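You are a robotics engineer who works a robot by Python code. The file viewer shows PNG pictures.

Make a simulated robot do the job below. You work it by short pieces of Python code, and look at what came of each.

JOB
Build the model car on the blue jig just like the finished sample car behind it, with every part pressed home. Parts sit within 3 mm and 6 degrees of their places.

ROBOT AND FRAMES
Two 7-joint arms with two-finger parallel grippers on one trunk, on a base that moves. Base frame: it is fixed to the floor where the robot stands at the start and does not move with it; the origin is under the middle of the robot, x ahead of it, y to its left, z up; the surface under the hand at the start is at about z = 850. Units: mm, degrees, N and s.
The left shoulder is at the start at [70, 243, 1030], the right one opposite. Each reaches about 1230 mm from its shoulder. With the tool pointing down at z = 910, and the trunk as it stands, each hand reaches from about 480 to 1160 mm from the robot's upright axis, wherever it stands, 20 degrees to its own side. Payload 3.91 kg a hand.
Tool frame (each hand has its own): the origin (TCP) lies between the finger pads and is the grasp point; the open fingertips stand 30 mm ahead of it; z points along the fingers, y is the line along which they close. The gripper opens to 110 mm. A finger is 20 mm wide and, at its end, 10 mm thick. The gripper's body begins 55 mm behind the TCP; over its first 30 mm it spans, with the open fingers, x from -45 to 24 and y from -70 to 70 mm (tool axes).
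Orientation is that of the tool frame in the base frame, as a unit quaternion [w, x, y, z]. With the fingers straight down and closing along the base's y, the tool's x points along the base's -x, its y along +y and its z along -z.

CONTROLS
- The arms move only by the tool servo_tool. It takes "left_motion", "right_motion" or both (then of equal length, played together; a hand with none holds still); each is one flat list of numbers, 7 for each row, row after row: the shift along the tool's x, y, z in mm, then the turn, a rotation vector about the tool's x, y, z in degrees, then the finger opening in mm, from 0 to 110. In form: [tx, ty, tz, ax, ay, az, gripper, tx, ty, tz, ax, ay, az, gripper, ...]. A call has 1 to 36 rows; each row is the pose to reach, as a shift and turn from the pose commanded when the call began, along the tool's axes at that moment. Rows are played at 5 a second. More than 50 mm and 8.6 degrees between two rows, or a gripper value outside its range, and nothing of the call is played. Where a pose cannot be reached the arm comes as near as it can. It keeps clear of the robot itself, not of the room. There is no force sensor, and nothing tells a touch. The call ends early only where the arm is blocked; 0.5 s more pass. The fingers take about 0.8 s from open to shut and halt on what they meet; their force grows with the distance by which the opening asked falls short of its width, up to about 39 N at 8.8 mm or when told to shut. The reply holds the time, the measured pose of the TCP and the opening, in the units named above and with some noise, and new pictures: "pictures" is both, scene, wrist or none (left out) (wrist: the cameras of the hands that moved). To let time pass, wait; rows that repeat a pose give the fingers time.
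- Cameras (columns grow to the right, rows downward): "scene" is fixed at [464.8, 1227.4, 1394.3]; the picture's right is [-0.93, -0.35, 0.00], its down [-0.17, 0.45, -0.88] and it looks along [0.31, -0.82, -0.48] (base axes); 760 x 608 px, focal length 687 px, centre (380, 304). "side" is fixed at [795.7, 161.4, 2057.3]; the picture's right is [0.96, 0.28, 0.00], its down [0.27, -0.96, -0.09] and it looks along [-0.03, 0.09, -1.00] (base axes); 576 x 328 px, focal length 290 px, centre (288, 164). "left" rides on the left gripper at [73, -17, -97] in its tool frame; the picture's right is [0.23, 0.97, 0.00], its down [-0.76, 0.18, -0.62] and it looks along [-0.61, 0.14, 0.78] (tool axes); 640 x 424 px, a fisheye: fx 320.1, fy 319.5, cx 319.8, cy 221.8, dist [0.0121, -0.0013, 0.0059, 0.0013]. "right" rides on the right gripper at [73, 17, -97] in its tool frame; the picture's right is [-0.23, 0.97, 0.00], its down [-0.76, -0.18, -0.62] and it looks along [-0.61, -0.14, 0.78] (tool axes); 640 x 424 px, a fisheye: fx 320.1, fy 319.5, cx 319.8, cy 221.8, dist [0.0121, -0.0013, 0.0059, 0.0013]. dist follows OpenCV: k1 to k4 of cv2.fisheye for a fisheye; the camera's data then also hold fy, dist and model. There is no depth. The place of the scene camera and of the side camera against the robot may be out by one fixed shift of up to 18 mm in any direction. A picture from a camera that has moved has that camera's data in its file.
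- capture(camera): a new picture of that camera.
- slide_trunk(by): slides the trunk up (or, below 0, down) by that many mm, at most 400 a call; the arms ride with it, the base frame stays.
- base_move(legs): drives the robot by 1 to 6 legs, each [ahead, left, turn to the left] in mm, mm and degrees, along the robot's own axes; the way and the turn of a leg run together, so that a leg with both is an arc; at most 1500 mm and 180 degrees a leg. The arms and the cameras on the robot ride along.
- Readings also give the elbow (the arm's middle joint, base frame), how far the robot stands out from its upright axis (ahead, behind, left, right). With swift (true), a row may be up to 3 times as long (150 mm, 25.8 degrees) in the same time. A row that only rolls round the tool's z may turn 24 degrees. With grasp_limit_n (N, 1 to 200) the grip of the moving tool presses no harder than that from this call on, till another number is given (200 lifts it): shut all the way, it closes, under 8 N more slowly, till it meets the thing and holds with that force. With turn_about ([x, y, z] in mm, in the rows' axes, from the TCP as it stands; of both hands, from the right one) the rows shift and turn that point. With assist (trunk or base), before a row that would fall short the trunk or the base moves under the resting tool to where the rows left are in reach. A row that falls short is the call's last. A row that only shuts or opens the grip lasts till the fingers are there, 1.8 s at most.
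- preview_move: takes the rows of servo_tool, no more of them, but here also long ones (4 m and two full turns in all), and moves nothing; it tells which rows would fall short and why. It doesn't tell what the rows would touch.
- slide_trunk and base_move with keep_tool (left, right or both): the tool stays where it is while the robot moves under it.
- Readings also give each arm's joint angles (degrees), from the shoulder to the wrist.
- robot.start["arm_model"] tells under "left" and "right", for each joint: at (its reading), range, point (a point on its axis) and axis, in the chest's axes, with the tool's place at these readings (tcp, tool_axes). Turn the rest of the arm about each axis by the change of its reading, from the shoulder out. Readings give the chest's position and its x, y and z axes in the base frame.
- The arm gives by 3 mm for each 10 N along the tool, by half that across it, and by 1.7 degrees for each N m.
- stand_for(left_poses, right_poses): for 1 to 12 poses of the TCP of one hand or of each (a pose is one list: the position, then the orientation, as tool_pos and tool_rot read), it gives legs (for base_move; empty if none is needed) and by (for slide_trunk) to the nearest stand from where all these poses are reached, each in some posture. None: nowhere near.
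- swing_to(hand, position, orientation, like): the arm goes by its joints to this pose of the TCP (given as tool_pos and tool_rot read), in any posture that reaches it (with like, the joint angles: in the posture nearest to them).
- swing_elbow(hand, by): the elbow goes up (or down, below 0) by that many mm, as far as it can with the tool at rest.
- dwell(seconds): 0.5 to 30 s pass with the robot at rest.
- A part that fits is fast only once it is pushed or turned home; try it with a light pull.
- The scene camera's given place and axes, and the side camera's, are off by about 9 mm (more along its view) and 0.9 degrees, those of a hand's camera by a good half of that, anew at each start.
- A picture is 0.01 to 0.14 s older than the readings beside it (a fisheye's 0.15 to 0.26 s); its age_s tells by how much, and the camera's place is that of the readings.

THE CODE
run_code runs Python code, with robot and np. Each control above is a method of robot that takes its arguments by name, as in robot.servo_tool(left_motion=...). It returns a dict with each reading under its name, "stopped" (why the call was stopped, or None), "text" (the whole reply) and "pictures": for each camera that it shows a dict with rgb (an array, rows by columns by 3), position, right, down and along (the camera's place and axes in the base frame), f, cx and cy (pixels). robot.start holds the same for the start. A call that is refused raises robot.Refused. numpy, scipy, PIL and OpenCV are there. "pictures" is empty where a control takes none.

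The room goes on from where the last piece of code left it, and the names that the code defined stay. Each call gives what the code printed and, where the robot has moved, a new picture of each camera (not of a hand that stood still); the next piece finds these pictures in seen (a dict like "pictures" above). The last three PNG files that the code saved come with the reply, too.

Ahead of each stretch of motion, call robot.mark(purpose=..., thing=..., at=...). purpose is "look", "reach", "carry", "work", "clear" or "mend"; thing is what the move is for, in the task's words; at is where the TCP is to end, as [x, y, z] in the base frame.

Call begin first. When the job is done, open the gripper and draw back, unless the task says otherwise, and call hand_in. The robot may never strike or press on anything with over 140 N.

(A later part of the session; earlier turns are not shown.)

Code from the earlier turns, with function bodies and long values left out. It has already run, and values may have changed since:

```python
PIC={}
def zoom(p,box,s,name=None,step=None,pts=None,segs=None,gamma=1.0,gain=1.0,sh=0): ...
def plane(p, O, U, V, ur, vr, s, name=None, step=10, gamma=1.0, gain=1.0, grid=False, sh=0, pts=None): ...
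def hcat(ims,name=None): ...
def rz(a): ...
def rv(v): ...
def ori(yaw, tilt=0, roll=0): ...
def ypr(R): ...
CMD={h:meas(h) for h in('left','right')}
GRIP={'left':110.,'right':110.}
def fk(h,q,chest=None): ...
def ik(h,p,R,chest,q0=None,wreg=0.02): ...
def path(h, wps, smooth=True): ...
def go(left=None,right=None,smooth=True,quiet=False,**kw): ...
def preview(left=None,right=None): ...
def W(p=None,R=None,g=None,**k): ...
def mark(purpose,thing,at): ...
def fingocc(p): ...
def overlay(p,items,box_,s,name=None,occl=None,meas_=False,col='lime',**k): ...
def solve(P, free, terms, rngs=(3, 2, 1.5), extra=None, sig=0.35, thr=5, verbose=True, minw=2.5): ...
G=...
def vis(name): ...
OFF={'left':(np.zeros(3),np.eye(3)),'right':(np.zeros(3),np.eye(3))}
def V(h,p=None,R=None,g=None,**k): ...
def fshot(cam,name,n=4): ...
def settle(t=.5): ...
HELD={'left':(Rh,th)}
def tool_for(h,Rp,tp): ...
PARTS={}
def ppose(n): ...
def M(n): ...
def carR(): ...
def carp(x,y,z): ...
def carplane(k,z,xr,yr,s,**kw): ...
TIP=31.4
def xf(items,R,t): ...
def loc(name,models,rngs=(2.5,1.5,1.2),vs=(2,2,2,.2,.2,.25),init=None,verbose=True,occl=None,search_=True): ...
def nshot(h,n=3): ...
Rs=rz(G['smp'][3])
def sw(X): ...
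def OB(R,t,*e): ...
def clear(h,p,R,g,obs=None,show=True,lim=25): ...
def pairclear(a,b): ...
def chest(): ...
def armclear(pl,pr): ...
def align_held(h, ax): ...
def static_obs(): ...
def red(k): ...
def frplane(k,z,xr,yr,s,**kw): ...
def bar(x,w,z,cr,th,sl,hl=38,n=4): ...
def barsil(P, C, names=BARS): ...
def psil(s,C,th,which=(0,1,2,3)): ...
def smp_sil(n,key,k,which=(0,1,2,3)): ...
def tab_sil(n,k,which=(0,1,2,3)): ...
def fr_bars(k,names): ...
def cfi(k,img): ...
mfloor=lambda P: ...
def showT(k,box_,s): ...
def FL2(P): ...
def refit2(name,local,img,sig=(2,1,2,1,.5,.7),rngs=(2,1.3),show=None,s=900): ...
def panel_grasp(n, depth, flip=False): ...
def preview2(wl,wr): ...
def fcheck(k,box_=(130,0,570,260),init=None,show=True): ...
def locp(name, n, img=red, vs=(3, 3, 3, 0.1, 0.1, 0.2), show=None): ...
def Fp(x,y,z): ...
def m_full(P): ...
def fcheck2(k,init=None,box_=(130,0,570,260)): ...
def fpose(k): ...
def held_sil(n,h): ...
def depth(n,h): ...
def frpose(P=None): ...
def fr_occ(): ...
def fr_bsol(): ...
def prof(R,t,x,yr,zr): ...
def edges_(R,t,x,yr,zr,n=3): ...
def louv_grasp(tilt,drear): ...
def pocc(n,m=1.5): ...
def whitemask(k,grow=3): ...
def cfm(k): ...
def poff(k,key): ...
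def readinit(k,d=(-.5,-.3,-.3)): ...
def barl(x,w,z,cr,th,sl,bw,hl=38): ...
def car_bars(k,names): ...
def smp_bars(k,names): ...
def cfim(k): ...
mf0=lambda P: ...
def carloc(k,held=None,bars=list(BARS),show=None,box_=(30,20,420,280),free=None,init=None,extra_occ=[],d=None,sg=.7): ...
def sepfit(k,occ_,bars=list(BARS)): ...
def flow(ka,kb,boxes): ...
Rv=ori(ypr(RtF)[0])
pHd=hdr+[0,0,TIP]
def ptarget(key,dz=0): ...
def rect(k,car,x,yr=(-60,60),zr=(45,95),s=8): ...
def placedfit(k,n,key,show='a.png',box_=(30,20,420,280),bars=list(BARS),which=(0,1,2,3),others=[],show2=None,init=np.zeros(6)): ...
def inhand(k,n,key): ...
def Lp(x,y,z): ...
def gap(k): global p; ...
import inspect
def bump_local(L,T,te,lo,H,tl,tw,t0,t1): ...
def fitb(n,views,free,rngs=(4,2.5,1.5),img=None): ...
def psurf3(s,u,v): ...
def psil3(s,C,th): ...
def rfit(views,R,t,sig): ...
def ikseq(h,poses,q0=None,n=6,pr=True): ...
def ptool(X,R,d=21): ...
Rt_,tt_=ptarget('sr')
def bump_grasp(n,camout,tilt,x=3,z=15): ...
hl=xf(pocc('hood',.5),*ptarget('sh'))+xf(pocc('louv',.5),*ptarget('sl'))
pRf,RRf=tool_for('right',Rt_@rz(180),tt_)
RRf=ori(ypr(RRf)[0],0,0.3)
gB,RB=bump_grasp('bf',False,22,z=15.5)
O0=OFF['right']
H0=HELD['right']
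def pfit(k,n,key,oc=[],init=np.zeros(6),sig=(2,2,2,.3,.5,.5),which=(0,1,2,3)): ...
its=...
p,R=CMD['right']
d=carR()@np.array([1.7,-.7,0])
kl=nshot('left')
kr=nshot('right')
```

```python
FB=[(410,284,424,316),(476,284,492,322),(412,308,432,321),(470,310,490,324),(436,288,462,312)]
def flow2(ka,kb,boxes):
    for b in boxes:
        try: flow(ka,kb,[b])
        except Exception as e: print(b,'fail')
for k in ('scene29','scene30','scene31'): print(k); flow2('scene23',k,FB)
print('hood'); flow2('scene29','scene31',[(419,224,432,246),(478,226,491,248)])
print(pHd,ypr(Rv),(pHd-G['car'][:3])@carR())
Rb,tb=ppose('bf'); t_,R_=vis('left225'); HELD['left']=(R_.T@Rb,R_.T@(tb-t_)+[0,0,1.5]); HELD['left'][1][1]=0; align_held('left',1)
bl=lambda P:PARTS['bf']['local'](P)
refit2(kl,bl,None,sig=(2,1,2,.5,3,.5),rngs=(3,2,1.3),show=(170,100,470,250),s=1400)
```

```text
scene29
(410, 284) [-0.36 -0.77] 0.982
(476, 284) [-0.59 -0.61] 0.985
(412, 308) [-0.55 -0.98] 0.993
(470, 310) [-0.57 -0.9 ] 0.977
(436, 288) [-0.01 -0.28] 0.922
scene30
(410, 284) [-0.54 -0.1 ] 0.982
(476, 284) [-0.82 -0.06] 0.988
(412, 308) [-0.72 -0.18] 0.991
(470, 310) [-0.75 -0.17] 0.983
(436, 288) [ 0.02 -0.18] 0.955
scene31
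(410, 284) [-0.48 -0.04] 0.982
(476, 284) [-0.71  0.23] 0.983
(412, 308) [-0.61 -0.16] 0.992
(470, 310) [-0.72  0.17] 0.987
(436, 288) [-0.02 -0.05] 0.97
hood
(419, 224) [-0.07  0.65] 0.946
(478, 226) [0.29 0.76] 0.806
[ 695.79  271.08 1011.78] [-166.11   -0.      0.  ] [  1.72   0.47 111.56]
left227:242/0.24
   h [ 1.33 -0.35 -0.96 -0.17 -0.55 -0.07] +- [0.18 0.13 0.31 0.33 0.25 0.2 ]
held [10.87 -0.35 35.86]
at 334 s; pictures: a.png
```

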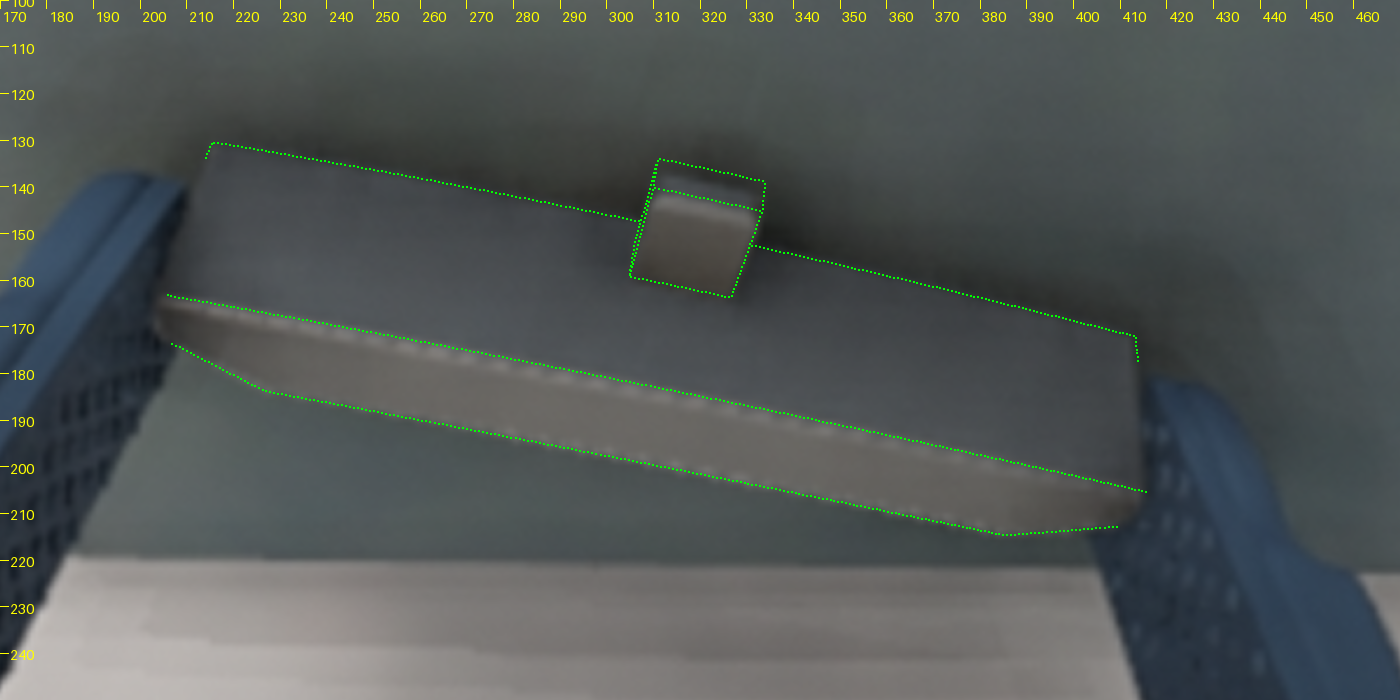

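```python
Pb=np.array([835,410,G['tz'][0]]); hdg=-45
OFF['left']=(np.array([.3,-1.1,-2.7]),np.eye(3))
pS,RS=tool_for('left',rz(hdg),Pb); print(pS,ypr(RS))
pl0,Rl0=CMD['left']
wl=[W(pl0-Rl0[:,2]*35+[0,0,8],v=18),W([905,680,965],ori(-20,22)),W([815,530,965],RS),V('left',pS+[0,0,35],RS),V('left',pS+[0,0,8],RS,v=14)]
p,R=CMD['right']; ROOFGRIP=(p.copy(),R.copy())
Rp_=ori(13.8,0); OFF['right']=(np.array([2.7,.7,-1.7]),O0[1]); pPr=carp(-10,.4,86.4+TIP)
wr=[W(p+[0,0,17],v=9),V('right',pPr+[0,0,7],Rp_,0,n=5),V('right',pPr+[0,0,3],Rp_,0,n=2)]
obs=dict(static_obs()); obs['car']=OB(carR(),G['car'][:3],-146,128,-57,57,-50,88)
sv=dict(GRIP); GRIP['right']=60
a,b=path('left',wl),path('right',wr); GRIP.update(sv); print(len(a),len(b),pairclear([(x[0],x[1],97) for x in a],b))
for r in a: 
    o=clear('left',r[0],r[1],97,obs,show=False,lim=35)
    if o: print('L',r[0].round(),o)
print(armclear((pS,RS),(pPr,Rp_)))
G['bf2']=np.array([Pb[0],Pb[1],hdg]); Rq=ori(hdg+180,6); clear('right',ptool(Pb+rz(hdg)@np.array([9,0,12]),Rq),Rq,110,obs,lim=60)
preview(left=wl)
```

```text
[833.25 412.38 886.75] [-45.07  21.33  -0.15]
16 10 [341, 340, 339, 319, 295, 268, 234, 196, 157, 120, 89, 69, 56, 51, 53, 54]
L [991. 740. 891.] [(9.2, 'fing', 'table'), (27.3, 'body', 'wall'), (31.3, 'fing', 'wall')]
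L [986. 741. 907.] [(25.2, 'fing', 'table'), (32.2, 'body', 'wall')]
L [825. 463. 939.] [(33.8, 'body', 'car')]
L [831. 428. 925.] [(12.9, 'body', 'car')]
L [834. 411. 912.] [(8.7, 'body', 'car'), (29.0, 'cam', 'car'), (29.7, 'fing', 'table')]
L [834. 411. 899.] [(6.4, 'body', 'car'), (16.6, 'fing', 'table'), (29.0, 'cam', 'car'), (33.3, 'wrist', 'car')]
L [834. 411. 892.] [(5.6, 'body', 'car'), (10.0, 'fing', 'table'), (29.0, 'cam', 'car'), (32.9, 'wrist', 'car')]
({'LforeRhand': 201, 'RforeLhand': 247, 'fores': 247}, array([[ 380.94,  753.64, 1017.16],
       [ 784.82,  461.74, 1063.74]]), array([[ 712.88, -217.33, 1187.35],
       [ 692.96,  282.45, 1208.03]]))
right [843. 402. 882.] [135.   6.   0.] [(1.0, 'fing', 'table'), (28.1, 'body', 'smp_low'), (30.7, 'body', 'smp_mid'), (30.8, 'body', 'plinth'), (32.2, 'body', 'car'), (33.1, 'fing', 'plinth'), (34.2, 'body', 'smp_top'), (49.1, 'fing', 'smp_low'), (51.0, 'cam', 'plinth'), (51.4, 'fing', 'car'), (52.6, 'cam', 'smp_low'), (53.1, 'fing', 'smp_mid'), (55.3, 'cam', 'smp_mid'), (57.4, 'fing', 'smp_top'), (57.9, 'wrist', 'smp_low'), (57.9, 'wrist', 'smp_mid'), (58.5, 'cam', 'smp_top'), (59.8, 'wrist', 'smp_top')]
left every row is in reach
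at 334 s; pictures: scene, side
```

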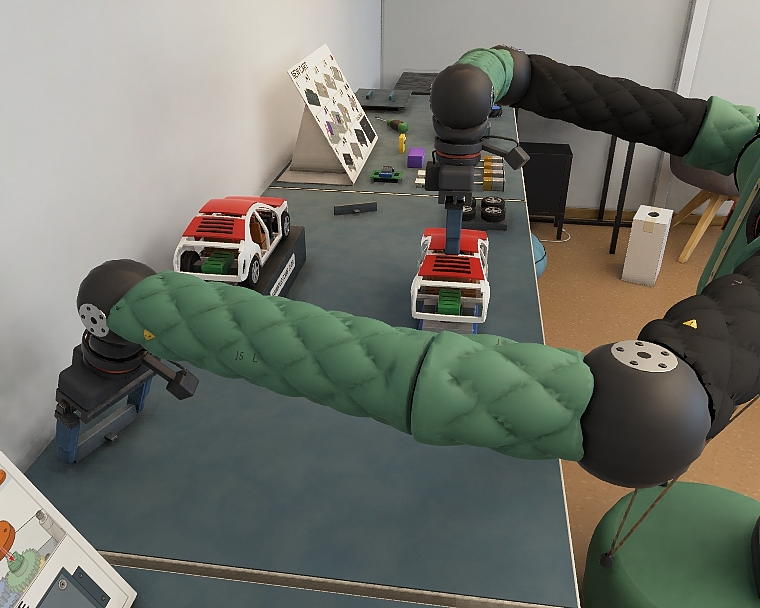

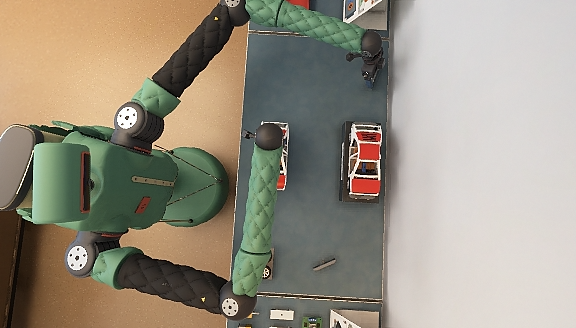

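```python
Pb=np.array([775,535,G['tz'][0]]); hdg=-45
pS,RS=tool_for('left',rz(hdg),Pb); print(pS,ypr(RS))
wl=[W(pl0-Rl0[:,2]*35+[0,0,8],v=18),W([880,665,945],ori(-25,22),v=36),V('left',pS+[0,0,35],RS,v=36),V('left',pS+[0,0,8],RS,v=14)]
sv=dict(GRIP); GRIP['right']=60
a,b=path('left',wl),path('right',wr); GRIP.update(sv); print(len(a),len(b),pairclear([(x[0],x[1],97) for x in a],b))
for r in a: 
    o=clear('left',r[0],r[1],97,obs,show=False,lim=35)
    if o: print('L',r[0].round(),o)
Rq=ori(hdg+180,6); pq=ptool(Pb+rz(hdg)@np.array([9,0,12]),Rq); clear('right',pq,Rq,110,obs,lim=60)
q=ikseq('right',[([760,450,1050],ori(-76,0)),(carp(-155,0,17),ori(-76.2,0)),([720,500,960],ori(-150,0)),(pq,Rq),([850,300,1050],ori(-240,5)),(carp(137,0,17),ori(-256.2,6))])
for ps,Rr in ((pq,Rq),(carp(-155,0,17),ori(-76.2,6))):
    q=ik('right',ps,Rr,chest(),q0=ikseq('right',[([760,450,1050],ori(-76,0)),([720,500,960],ori(-150,0)),(ps,Rr)],pr=False),wreg=.01)[0]; print(fk('right',q,chest())[2][[3,5]].round())
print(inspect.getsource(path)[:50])
```

```text
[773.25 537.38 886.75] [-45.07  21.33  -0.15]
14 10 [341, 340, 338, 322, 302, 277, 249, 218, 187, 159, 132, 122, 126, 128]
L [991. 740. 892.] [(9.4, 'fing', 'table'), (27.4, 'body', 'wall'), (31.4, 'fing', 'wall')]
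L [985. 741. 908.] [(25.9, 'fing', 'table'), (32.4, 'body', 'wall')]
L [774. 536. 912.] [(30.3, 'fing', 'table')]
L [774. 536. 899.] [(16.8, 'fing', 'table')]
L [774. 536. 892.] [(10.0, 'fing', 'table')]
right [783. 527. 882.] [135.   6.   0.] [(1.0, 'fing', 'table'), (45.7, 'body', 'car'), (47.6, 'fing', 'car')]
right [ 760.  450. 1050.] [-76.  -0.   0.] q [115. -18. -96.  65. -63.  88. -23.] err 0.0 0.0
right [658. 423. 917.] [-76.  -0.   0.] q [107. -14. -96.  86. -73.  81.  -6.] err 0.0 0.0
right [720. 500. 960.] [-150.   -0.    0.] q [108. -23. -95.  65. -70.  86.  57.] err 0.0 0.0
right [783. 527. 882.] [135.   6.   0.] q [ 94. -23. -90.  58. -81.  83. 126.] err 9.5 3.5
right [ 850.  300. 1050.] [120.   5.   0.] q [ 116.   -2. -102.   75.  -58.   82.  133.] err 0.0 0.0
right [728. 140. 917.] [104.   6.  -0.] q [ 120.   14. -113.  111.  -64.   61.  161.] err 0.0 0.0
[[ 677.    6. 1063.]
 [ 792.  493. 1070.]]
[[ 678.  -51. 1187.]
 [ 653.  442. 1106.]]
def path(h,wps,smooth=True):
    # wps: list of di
at 334 s; pictures: none, as the robot has not moved
```

```python
q1=ikseq('right',[([760,450,1050],ori(-76,0)),(carp(-155,0,17),ori(-76.2,0)),([780,420,1000],ori(-150,0))],pr=False)
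for P_,hd in (([835,400],-72),([830,440],-68),([825,455],-65),([845,360],-74)):
    Pb=np.r_[P_,G['tz'][0]]; pS,RS=tool_for('left',rz(hd),Pb); Rq=ori(hd+180,6); pq=ptool(Pb+rz(hd)@np.array([9,0,12]),Rq)
    print(P_,hd); clear('left',pS,RS,110,obs,lim=40); clear('right',pq,Rq,110,obs,lim=40); ikseq('right',[(pq,Rq)],q0=q1)
    print(pairclear([(pS,RS,110)],[(pPr,Rp_,60)]))
```

```text
[835, 400] -72
left [835. 403. 887.] [-72.07  21.33  -0.15] [(4.7, 'fing', 'table'), (33.8, 'body', 'car'), (37.2, 'fing', 'car'), (37.7, 'fing', 'plinth')]
right [838. 389. 882.] [108.   6.   0.] [(1.0, 'fing', 'table'), (35.0, 'body', 'car'), (36.7, 'fing', 'plinth'), (39.0, 'fing', 'car'), (39.7, 'body', 'plinth')]
right [838. 389. 882.] [108.   6.   0.] q [ 101.  -10. -100.   70.  -72.   77.  150.] err 0.0 0.0
[70]
[830, 440] -68
left [829. 443. 887.] [-68.07  21.33  -0.15] [(4.7, 'fing', 'table'), (33.3, 'fing', 'plinth'), (39.4, 'body', 'car')]
right [834. 430. 882.] [112.   6.  -0.] [(1.0, 'fing', 'table'), (31.1, 'fing', 'plinth'), (33.8, 'body', 'plinth'), (38.7, 'body', 'car')]
right [834. 430. 882.] [112.   6.  -0.] q [100. -15. -98.  65. -73.  79. 145.] err 0.0 0.0
[83]
[825, 455] -65
left [824. 458. 887.] [-65.07  21.33  -0.15] [(4.7, 'fing', 'table'), (34.9, 'fing', 'plinth'), (39.4, 'body', 'car')]
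right [830. 445. 882.] [115.   6.  -0.] [(1.0, 'fing', 'table'), (31.8, 'fing', 'plinth'), (33.8, 'body', 'plinth'), (38.7, 'body', 'car'), (39.4, 'body', 'smp_low')]
right [830. 445. 882.] [115.   6.  -0.] q [ 99. -16. -98.  63. -74.  80. 142.] err 0.0 0.0
[89]
[845, 360] -74
left [845. 363. 887.] [-74.07  21.33  -0.15] [(4.7, 'fing', 'table'), (35.0, 'body', 'car'), (37.3, 'fing', 'plinth'), (38.4, 'fing', 'car')]
right [848. 349. 882.] [106.   6.  -0.] [(1.0, 'fing', 'table'), (36.3, 'body', 'car'), (36.9, 'fing', 'plinth'), (39.1, 'fing', 'car')]
right [848. 349. 882.] [106.   6.  -0.] q [ 103.   -6. -102.   75.  -71.   75.  152.] err 0.0 0.0
[63]
at 334 s; pictures: none, as the robot has not moved
```

```python
Pb=np.array([828,435,G['tz'][0]]); hdg=-68
pS,RS=tool_for('left',rz(hdg),Pb)
wl=[W(pl0-Rl0[:,2]*35+[0,0,8],v=18),W([880,660,945],ori(-35,22),v=36),W([815,530,940],RS,v=36),V('left',pS+[0,0,25],RS,v=32),V('left',pS+[0,0,4],RS,v=11),V('left',pS+[0,0,0],RS,v=3)]
sv=dict(GRIP); GRIP['right']=60
a,b=path('left',wl),path('right',wr); GRIP.update(sv); print(len(a),len(b),pairclear([(x[0],x[1],97) for x in a],b))
bad=False
for r in a: 
    o=[x for x in clear('left',r[0],r[1],97,obs,show=False,lim=25) if x[2]!='table']
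    if o: print('L',r[0].round(),o); bad=True
assert not bad
mark('clear','roof',ROOFGRIP[0]+[0,0,17])
go(right=[W(g=60,n=1),W(g=60,n=2)],smooth=False)
mark('carry','front bumper',pS)
go(left=wl,right=wr); settle()
kl=nshot('left'); kr=nshot('right'); fshot('scene','scene32',6); print(kl,kr)
O0=OFF['right']; placedfit(kr,'roof','sr',others=[('hood','sh'),('louv','sl')],box_=(100,5,560,270)); OFF['right']=O0
flow2('scene23','scene32',FB)
zoom(PIC[kl],(100,60,540,300),3,'b.png',gamma=.8)
```

```text
18 10 [341, 340, 339, 324, 303, 274, 245, 216, 187, 158, 132, 108, 86, 69, 69, 75, 78, 79]
right [ 689.3  303.  1009.2] [13.44 -0.23  0.03] w 60.2 | err [-1.33 -1.45 -0.04] [-0.26  0.11  0.08] | q [102.  -1. -82.  97. -77.  96. -94.]
left [827.1 437.8 889. ] [-68.06  21.39  -0.16] w 97.0 | err [-0.52  1.02  4.95] [-0.06 -0.01  0.01] | q [102.  76. -99. 111. 105. -74. -34.]
right [ 694.4  282.9 1020.7] [13.44  0.1  -0.13] w 0.0 | err [-1.23 -0.25  1.39] [-0.04 -0.18 -0.01] | q [103.   1. -82.  98. -77.  96. -95.]
left229 right230
right230:259/0.77 bars:163/0.25 sill:54/0.34
   v_right230 [-0.42  0.52 -1.25 -0.16  0.01  0.15] +- [0.15 0.09 0.09 0.05 0.07 0.06]
vis right230 [ 693.31  282.95 1020.4 ] [13.57 -0.   -0.18] cmd-vis [ 2.32  0.2  -1.09] [ 0.11  0.09 -0.11] read-vis [1.19 0.15 0.1 ] [ 0.06  0.02 -0.13]
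right230:100/0.41
   pf [ 0.87  1.23 -0.41 -0.5  -0.5   0.77] +- [0.18 0.37 0.68 0.45 0.64 0.22]
(410, 284, 424, 316) fail
(476, 284) [  0.15 -13.14] 0.498
(412, 308, 432, 321) fail
(470, 310, 490, 324) fail
(436, 288, 462, 312) fail
at 340 s; pictures: scene, right, left, side, a.png, b.png
```

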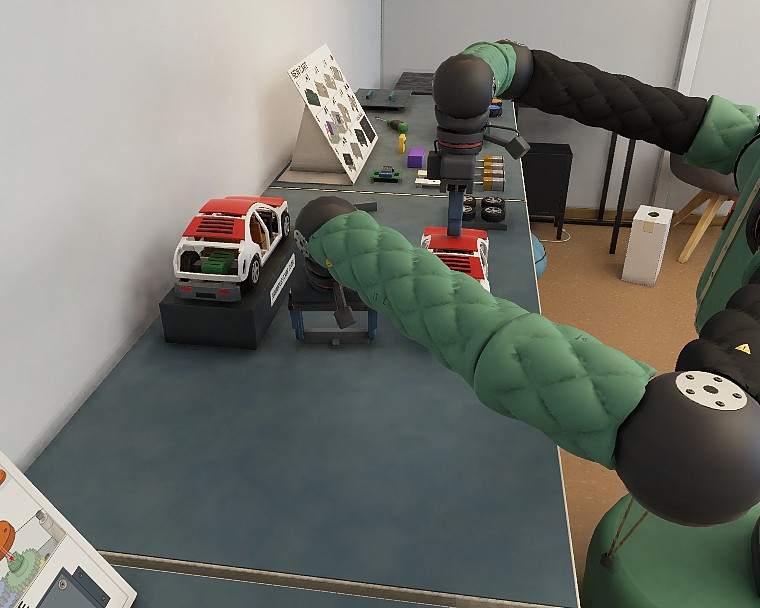

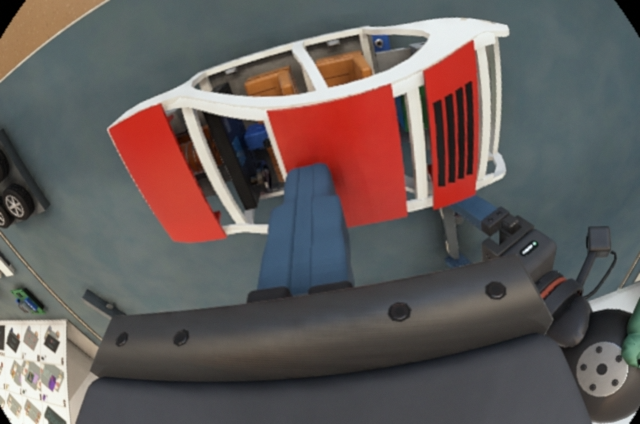

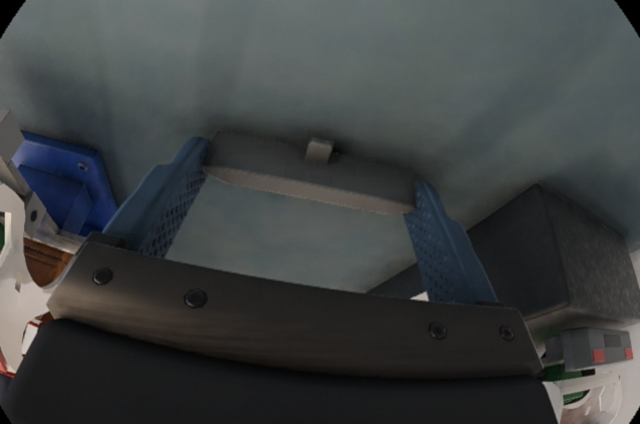

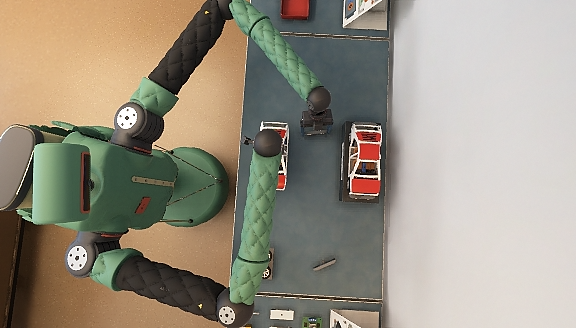

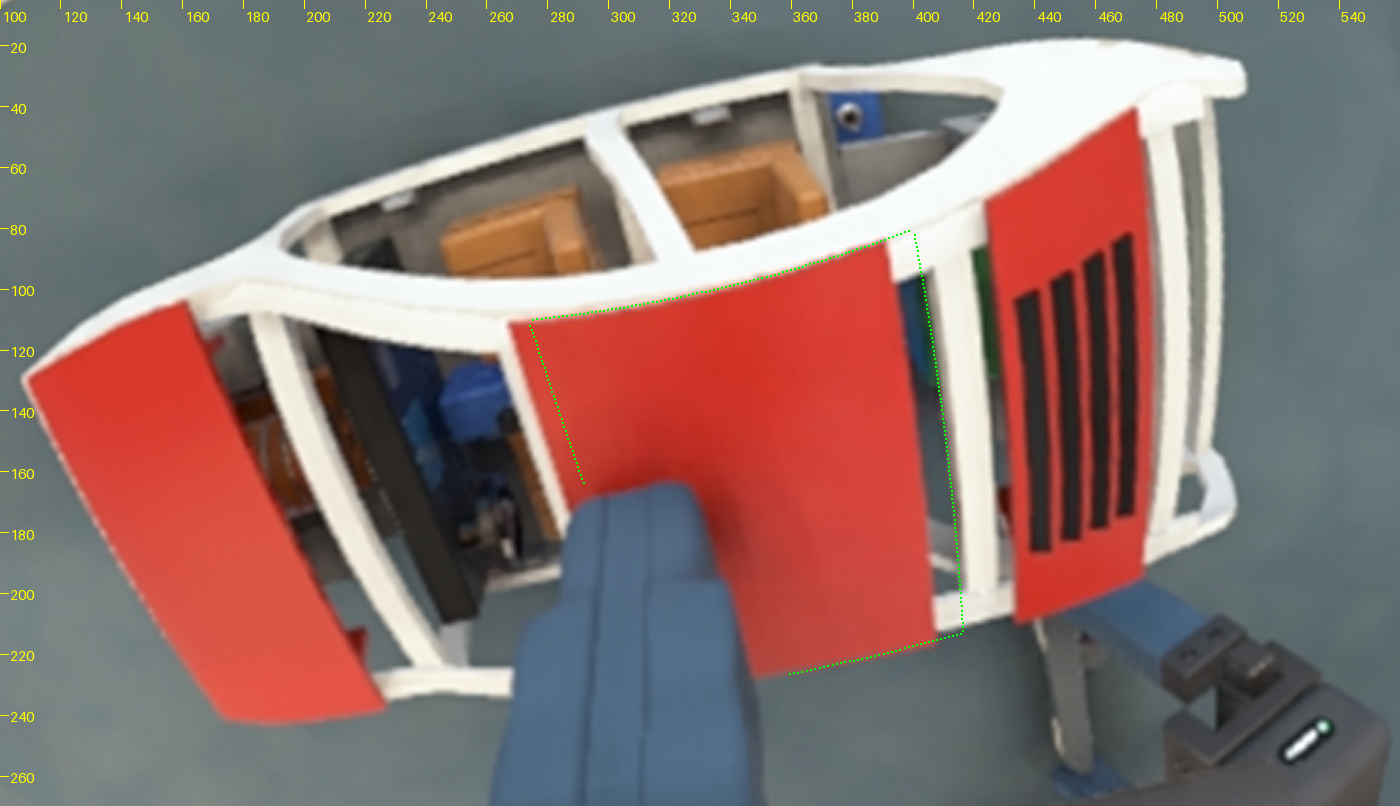

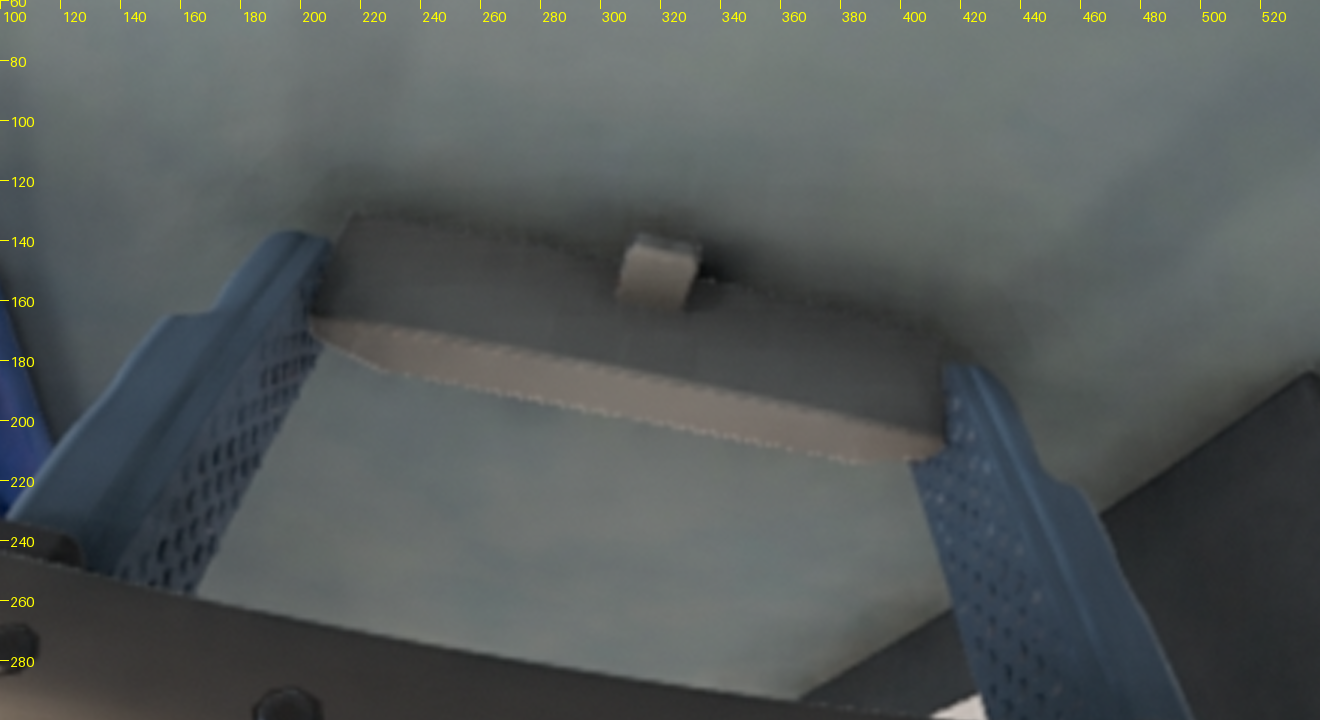

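```python
its=pfit(kr,'roof','sr',init=[4.5,0,0,0,0,0],sig=(3,3,3,1,3,2)); its+=pfit(kr,'hood','sh')+pfit(kr,'louv','sl',init=[0,-1,4,0,0,0])
overlay(PIC[kr],its,(100,5,560,270),1600,'a.png')
hcat([zoom(PIC[k],(405,215,500,300),7) for k in ('scene31','scene32')],'b.png')
```

```text
roof:136/0.18
   pf [ 5.14  1.85 -1.69  0.02  0.4  -0.23] +- [0.11 0.14 0.21 0.29 0.87 0.17]
hood:138/0.21
   pf [ 0.47  0.6  -0.11  0.17 -0.37 -0.04] +- [0.35 0.2  0.44 0.22 0.22 0.19]
louv:144/0.24
   pf [-0.47 -0.34  2.61 -0.36  1.48  0.03] +- [0.21 0.23 0.41 0.23 0.21 0.13]
at 340 s; pictures: a.png, b.png
```

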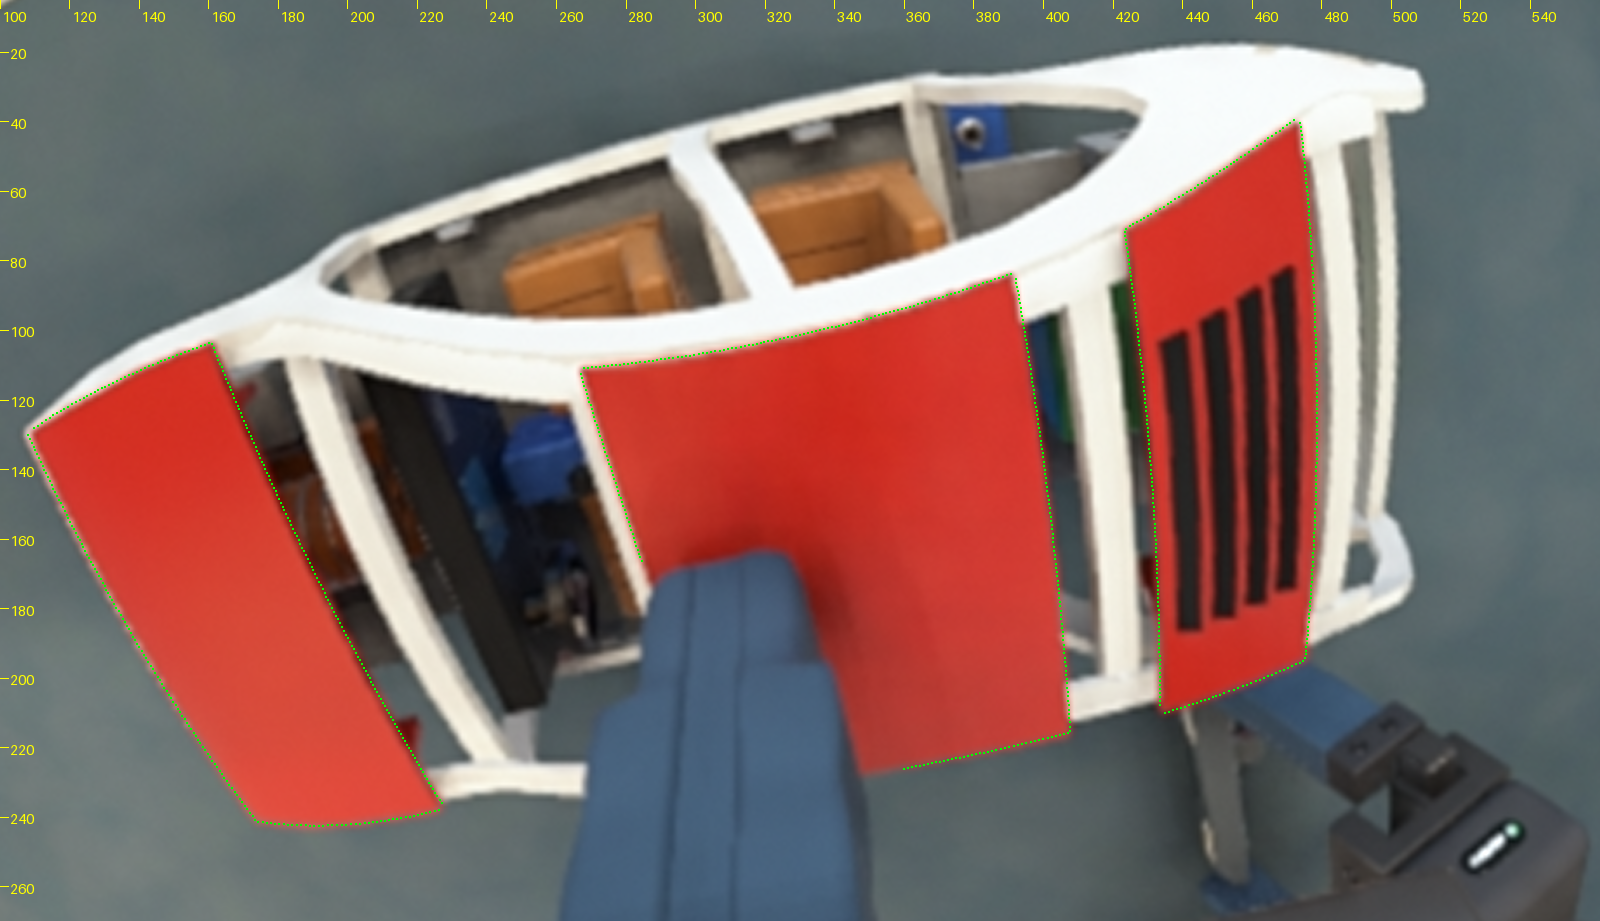

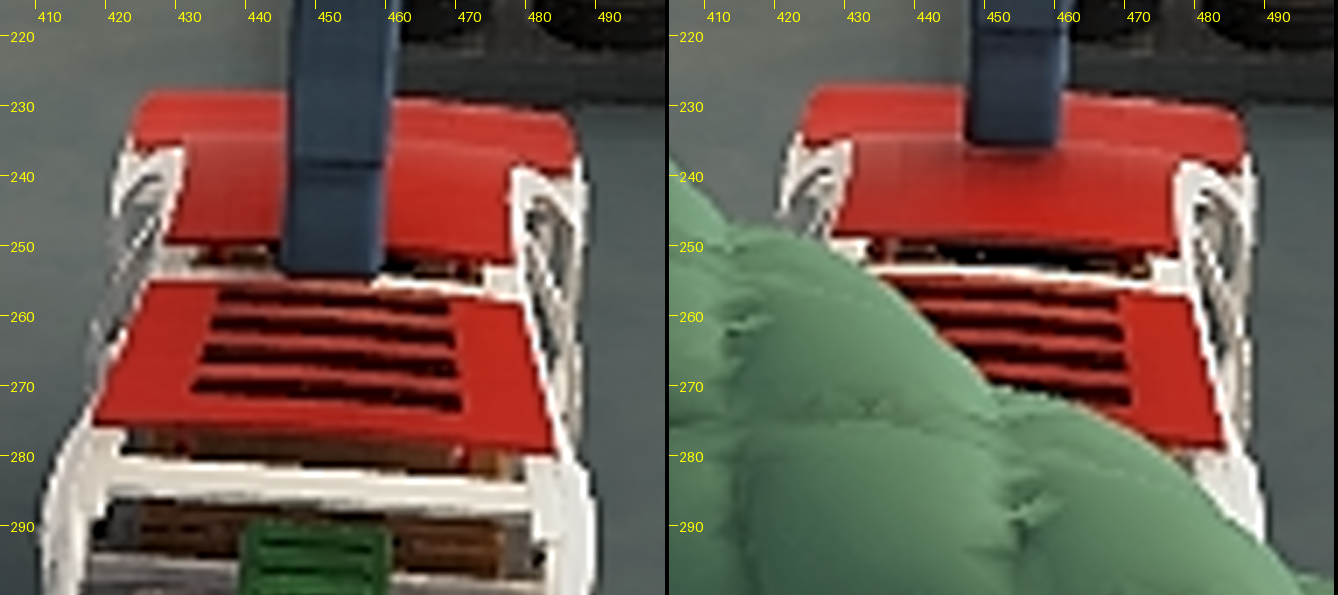

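```python
pl,Rl=CMD['left']; PARK=(np.array([500,640,1010.]),ori(-40,0))
wl=[W(pl-Rl[:,2]*45,g=110,v=22),W([700,560,985],ori(-60,12),v=40),W(PARK[0],PARK[1],60,v=42)]
ikseq('left',[(w['p'],w.get('R',Rl)) for w in wl]); 
for r in path('left',wl):
    o=[x for x in clear('left',r[0],r[1],110,obs,show=False,lim=25) if x[2]!='table']
    if o: print('L',r[0].round(),o)
mark('clear','front bumper',PARK[0])
go(left=[W(g=110,n=1),W(g=110,n=2)],smooth=False)
go(left=wl)
p,R=CMD['right']; pTop=p+[0,0,-4.8]
mark('mend','roof',pTop-OFF['right'][0]+carR()@np.array([-4.7,-.7,0]))
go(right=[W(pTop,v=2)],smooth=False); settle()
kr=nshot('right'); fshot('scene','scene33',6)
def roofcheck(k,init):
    O0=OFF['right']; R,t=ptarget('sr'); carloc(k,None,extra_occ=hl+xf(pocc('roof',.5),R,t+R@np.array(init[:3])),d=(1.3,0,0),sg=1.2); OFF['right']=O0
    its=pfit(k,'roof','sr',init=init,sig=(3,1.5,1.5,1,2,2)); its+=pfit(k,'hood','sh')+pfit(k,'louv','sl',init=[0,-.3,2,0,0,0])
    overlay(PIC[k],its,(70,0,560,270),1600,'a.png')
roofcheck(kr,[5,1,-1,0,0,0]); flow2('scene23','scene33',FB)
```

```text
left [822. 452. 926.] [-68.  21.  -0.] q [ 85.  75. -76. 109. 104. -82. -34.] err 0.0 0.0
left [700. 560. 985.] [-60.  12.   0.] q [ 72.  89. -56. 116. 104. -95. -31.] err 0.0 0.0
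left [ 500.  640. 1010.] [-40.  -0.   0.] q [ 50. 123. -44. 128. 112. -86. -27.] err 0.0 0.0
L [785. 485. 944.] [(19.9, 'fing', 'car')]
left [826.1 437.7 888.4] [-68.06  21.39  -0.16] w 110.1 | err [-1.52  0.92  4.35] [-0.06 -0.01  0.01] | q [102.  76. -99. 111. 105. -73. -34.]
left [ 497.5  638.2 1011.5] [-40.24  -0.04   0.11] w 60.0 | err [-2.5 -1.8  1.5] [ 0.11 -0.04 -0.24] | q [ 102.  109.  -76.  129.  103. -112.  -19.]
right [ 693.8  282.6 1018.3] [13.44  0.11 -0.01] w 0.0 | err [-1.83 -0.55  3.79] [ 0.07 -0.16 -0.01] | q [102.   2. -82.  98. -77.  96. -95.]
right231:276/0.70 bars:162/0.20 sill:55/1.35
   v_right231 [-1.5  -0.2   0.34 -0.11 -0.05  0.16] +- [0.14 0.1  0.09 0.06 0.07 0.06]
vis right231 [ 692.86  282.21 1018.22] [13.59  0.12  0.01] cmd-vis [ 2.77  0.94 -3.71] [-0.1   0.16 -0.14] read-vis [ 1.04  0.29 -0.02] [-0.03 -0.   -0.15]
roof:135/0.18
   pf [ 5.1   1.62 -1.83  0.05  0.64 -0.19] +- [0.1  0.14 0.2  0.28 0.82 0.16]
hood:139/0.30
   pf [ 0.43  0.19 -0.23  0.25 -0.34 -0.07] +- [0.35 0.2  0.44 0.22 0.23 0.19]
louv:146/0.23
   pf [-0.51 -0.82  2.57 -0.27  1.57  0.04] +- [0.21 0.23 0.4  0.23 0.21 0.13]
(410, 284) [-0.5  0. ] 0.985
(476, 284) [-0.71  0.18] 0.988
(412, 308) [-0.58 -0.07] 0.993
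(470, 310) [-0.77  0.19] 0.985
(436, 288) [-0.03 -0.03] 0.97
at 346 s; pictures: scene, right, left, side, a.png
```

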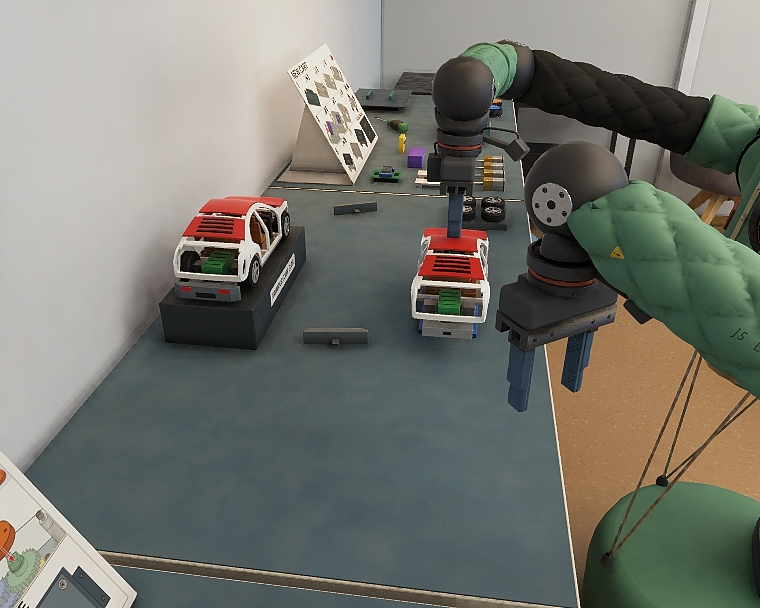

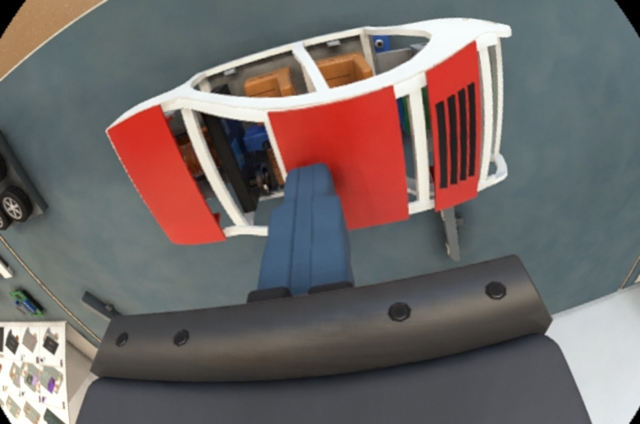

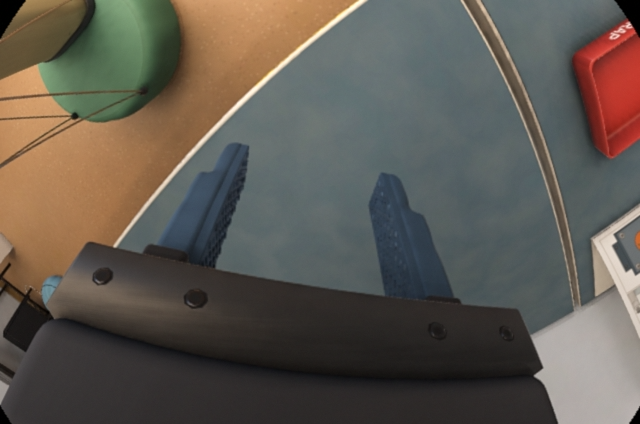

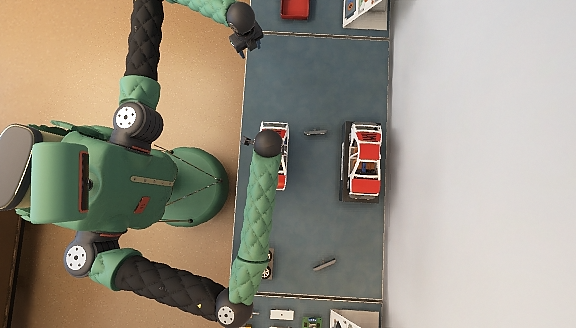

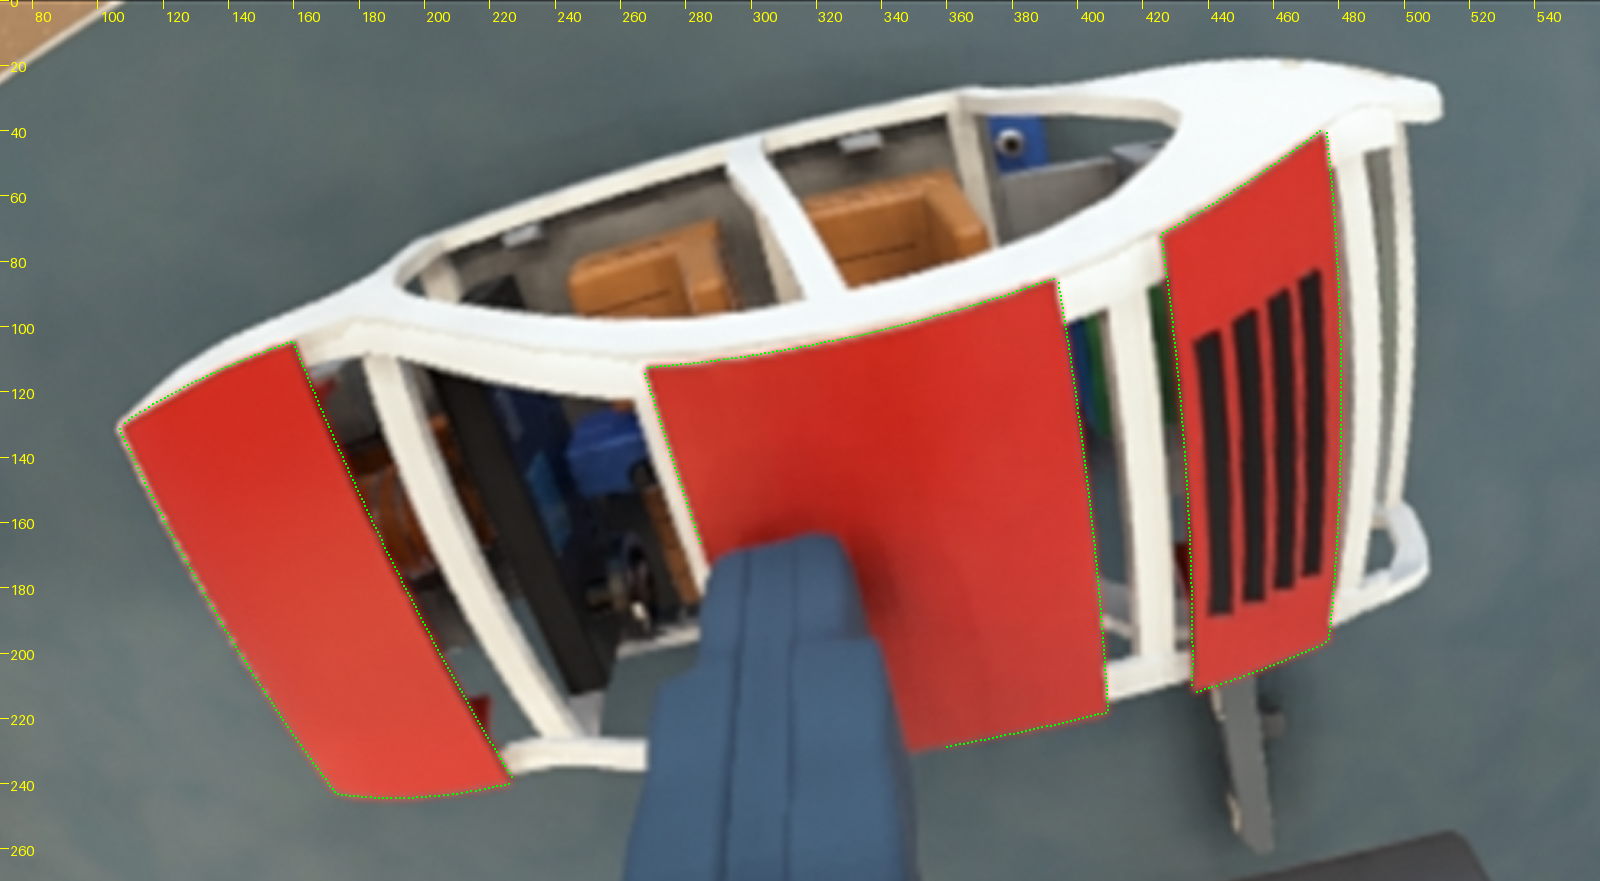

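```python
def edge_rows(k,cols,r0,r1,sign=-1):
    a=red(k)[...,0]; out=[]
    for c in cols:
        v=a[r0:r1,c]; g=np.diff(v)*sign; i=int(np.argmax(g)); lo=max(i-1,0); w=np.clip(g[lo:i+2],0,None); out.append(r0+1+(np.arange(lo,lo+len(w))*w).sum()/w.sum())
    return np.round(out,2)
for k in ('scene30','scene31','scene32','scene33'): print(k,edge_rows(k,[431,433,440,442],244,253),edge_rows(k,[462,464,466,474],247,255))
hcat([zoom(PIC[k],(415,222,495,268),11) for k in ('scene31','scene33')],'b.png')
zoom(PIC['scene33'],(185,190,265,236),11,'c.png')
for k in ('right226','right228'): pfit(k,'roof','sr',init=[-1.4,1.5,2,0,0,0] if k=='right226' else [.9,.5,1,0,0,0])
# same views of sample and build side by side
ims=[plane(PIC['leftA'],sw([0,0,82]),Rs[:,0],Rs[:,1],(-80,20),(-60,60),6),plane(PIC['leftB'],sw([0,0,82]),Rs[:,0],Rs[:,1],(-80,20),(-60,60),6),carplane(kr,82,(-80,20),(-60,60),6)]
hcat(ims,'a.png')
```

```text
scene30 [249.03 249.07 248.63 248.6 ] [250.12 250.17 250.19 251.22]
scene31 [249.83 249.12 249.05 248.89] [251.01 251.05 251.09 252.63]
scene32 [248.74 248.19 248.88 248.83] [249.93 250.04 250.57 251.55]
scene33 [249.1  249.11 249.87 249.85] [250.94 250.92 250.96 251.69]
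roof:143/0.14
   pf [-1.4   1.89  2.14  0.    0.3  -0.14] +- [0.07 0.12 0.18 0.15 0.27 0.11]
roof:143/0.15
   pf [ 0.8   0.34  1.28  0.12 -0.03 -0.07] +- [0.07 0.11 0.18 0.15 0.28 0.11]
at 346 s; pictures: b.png, c.png, a.png
```

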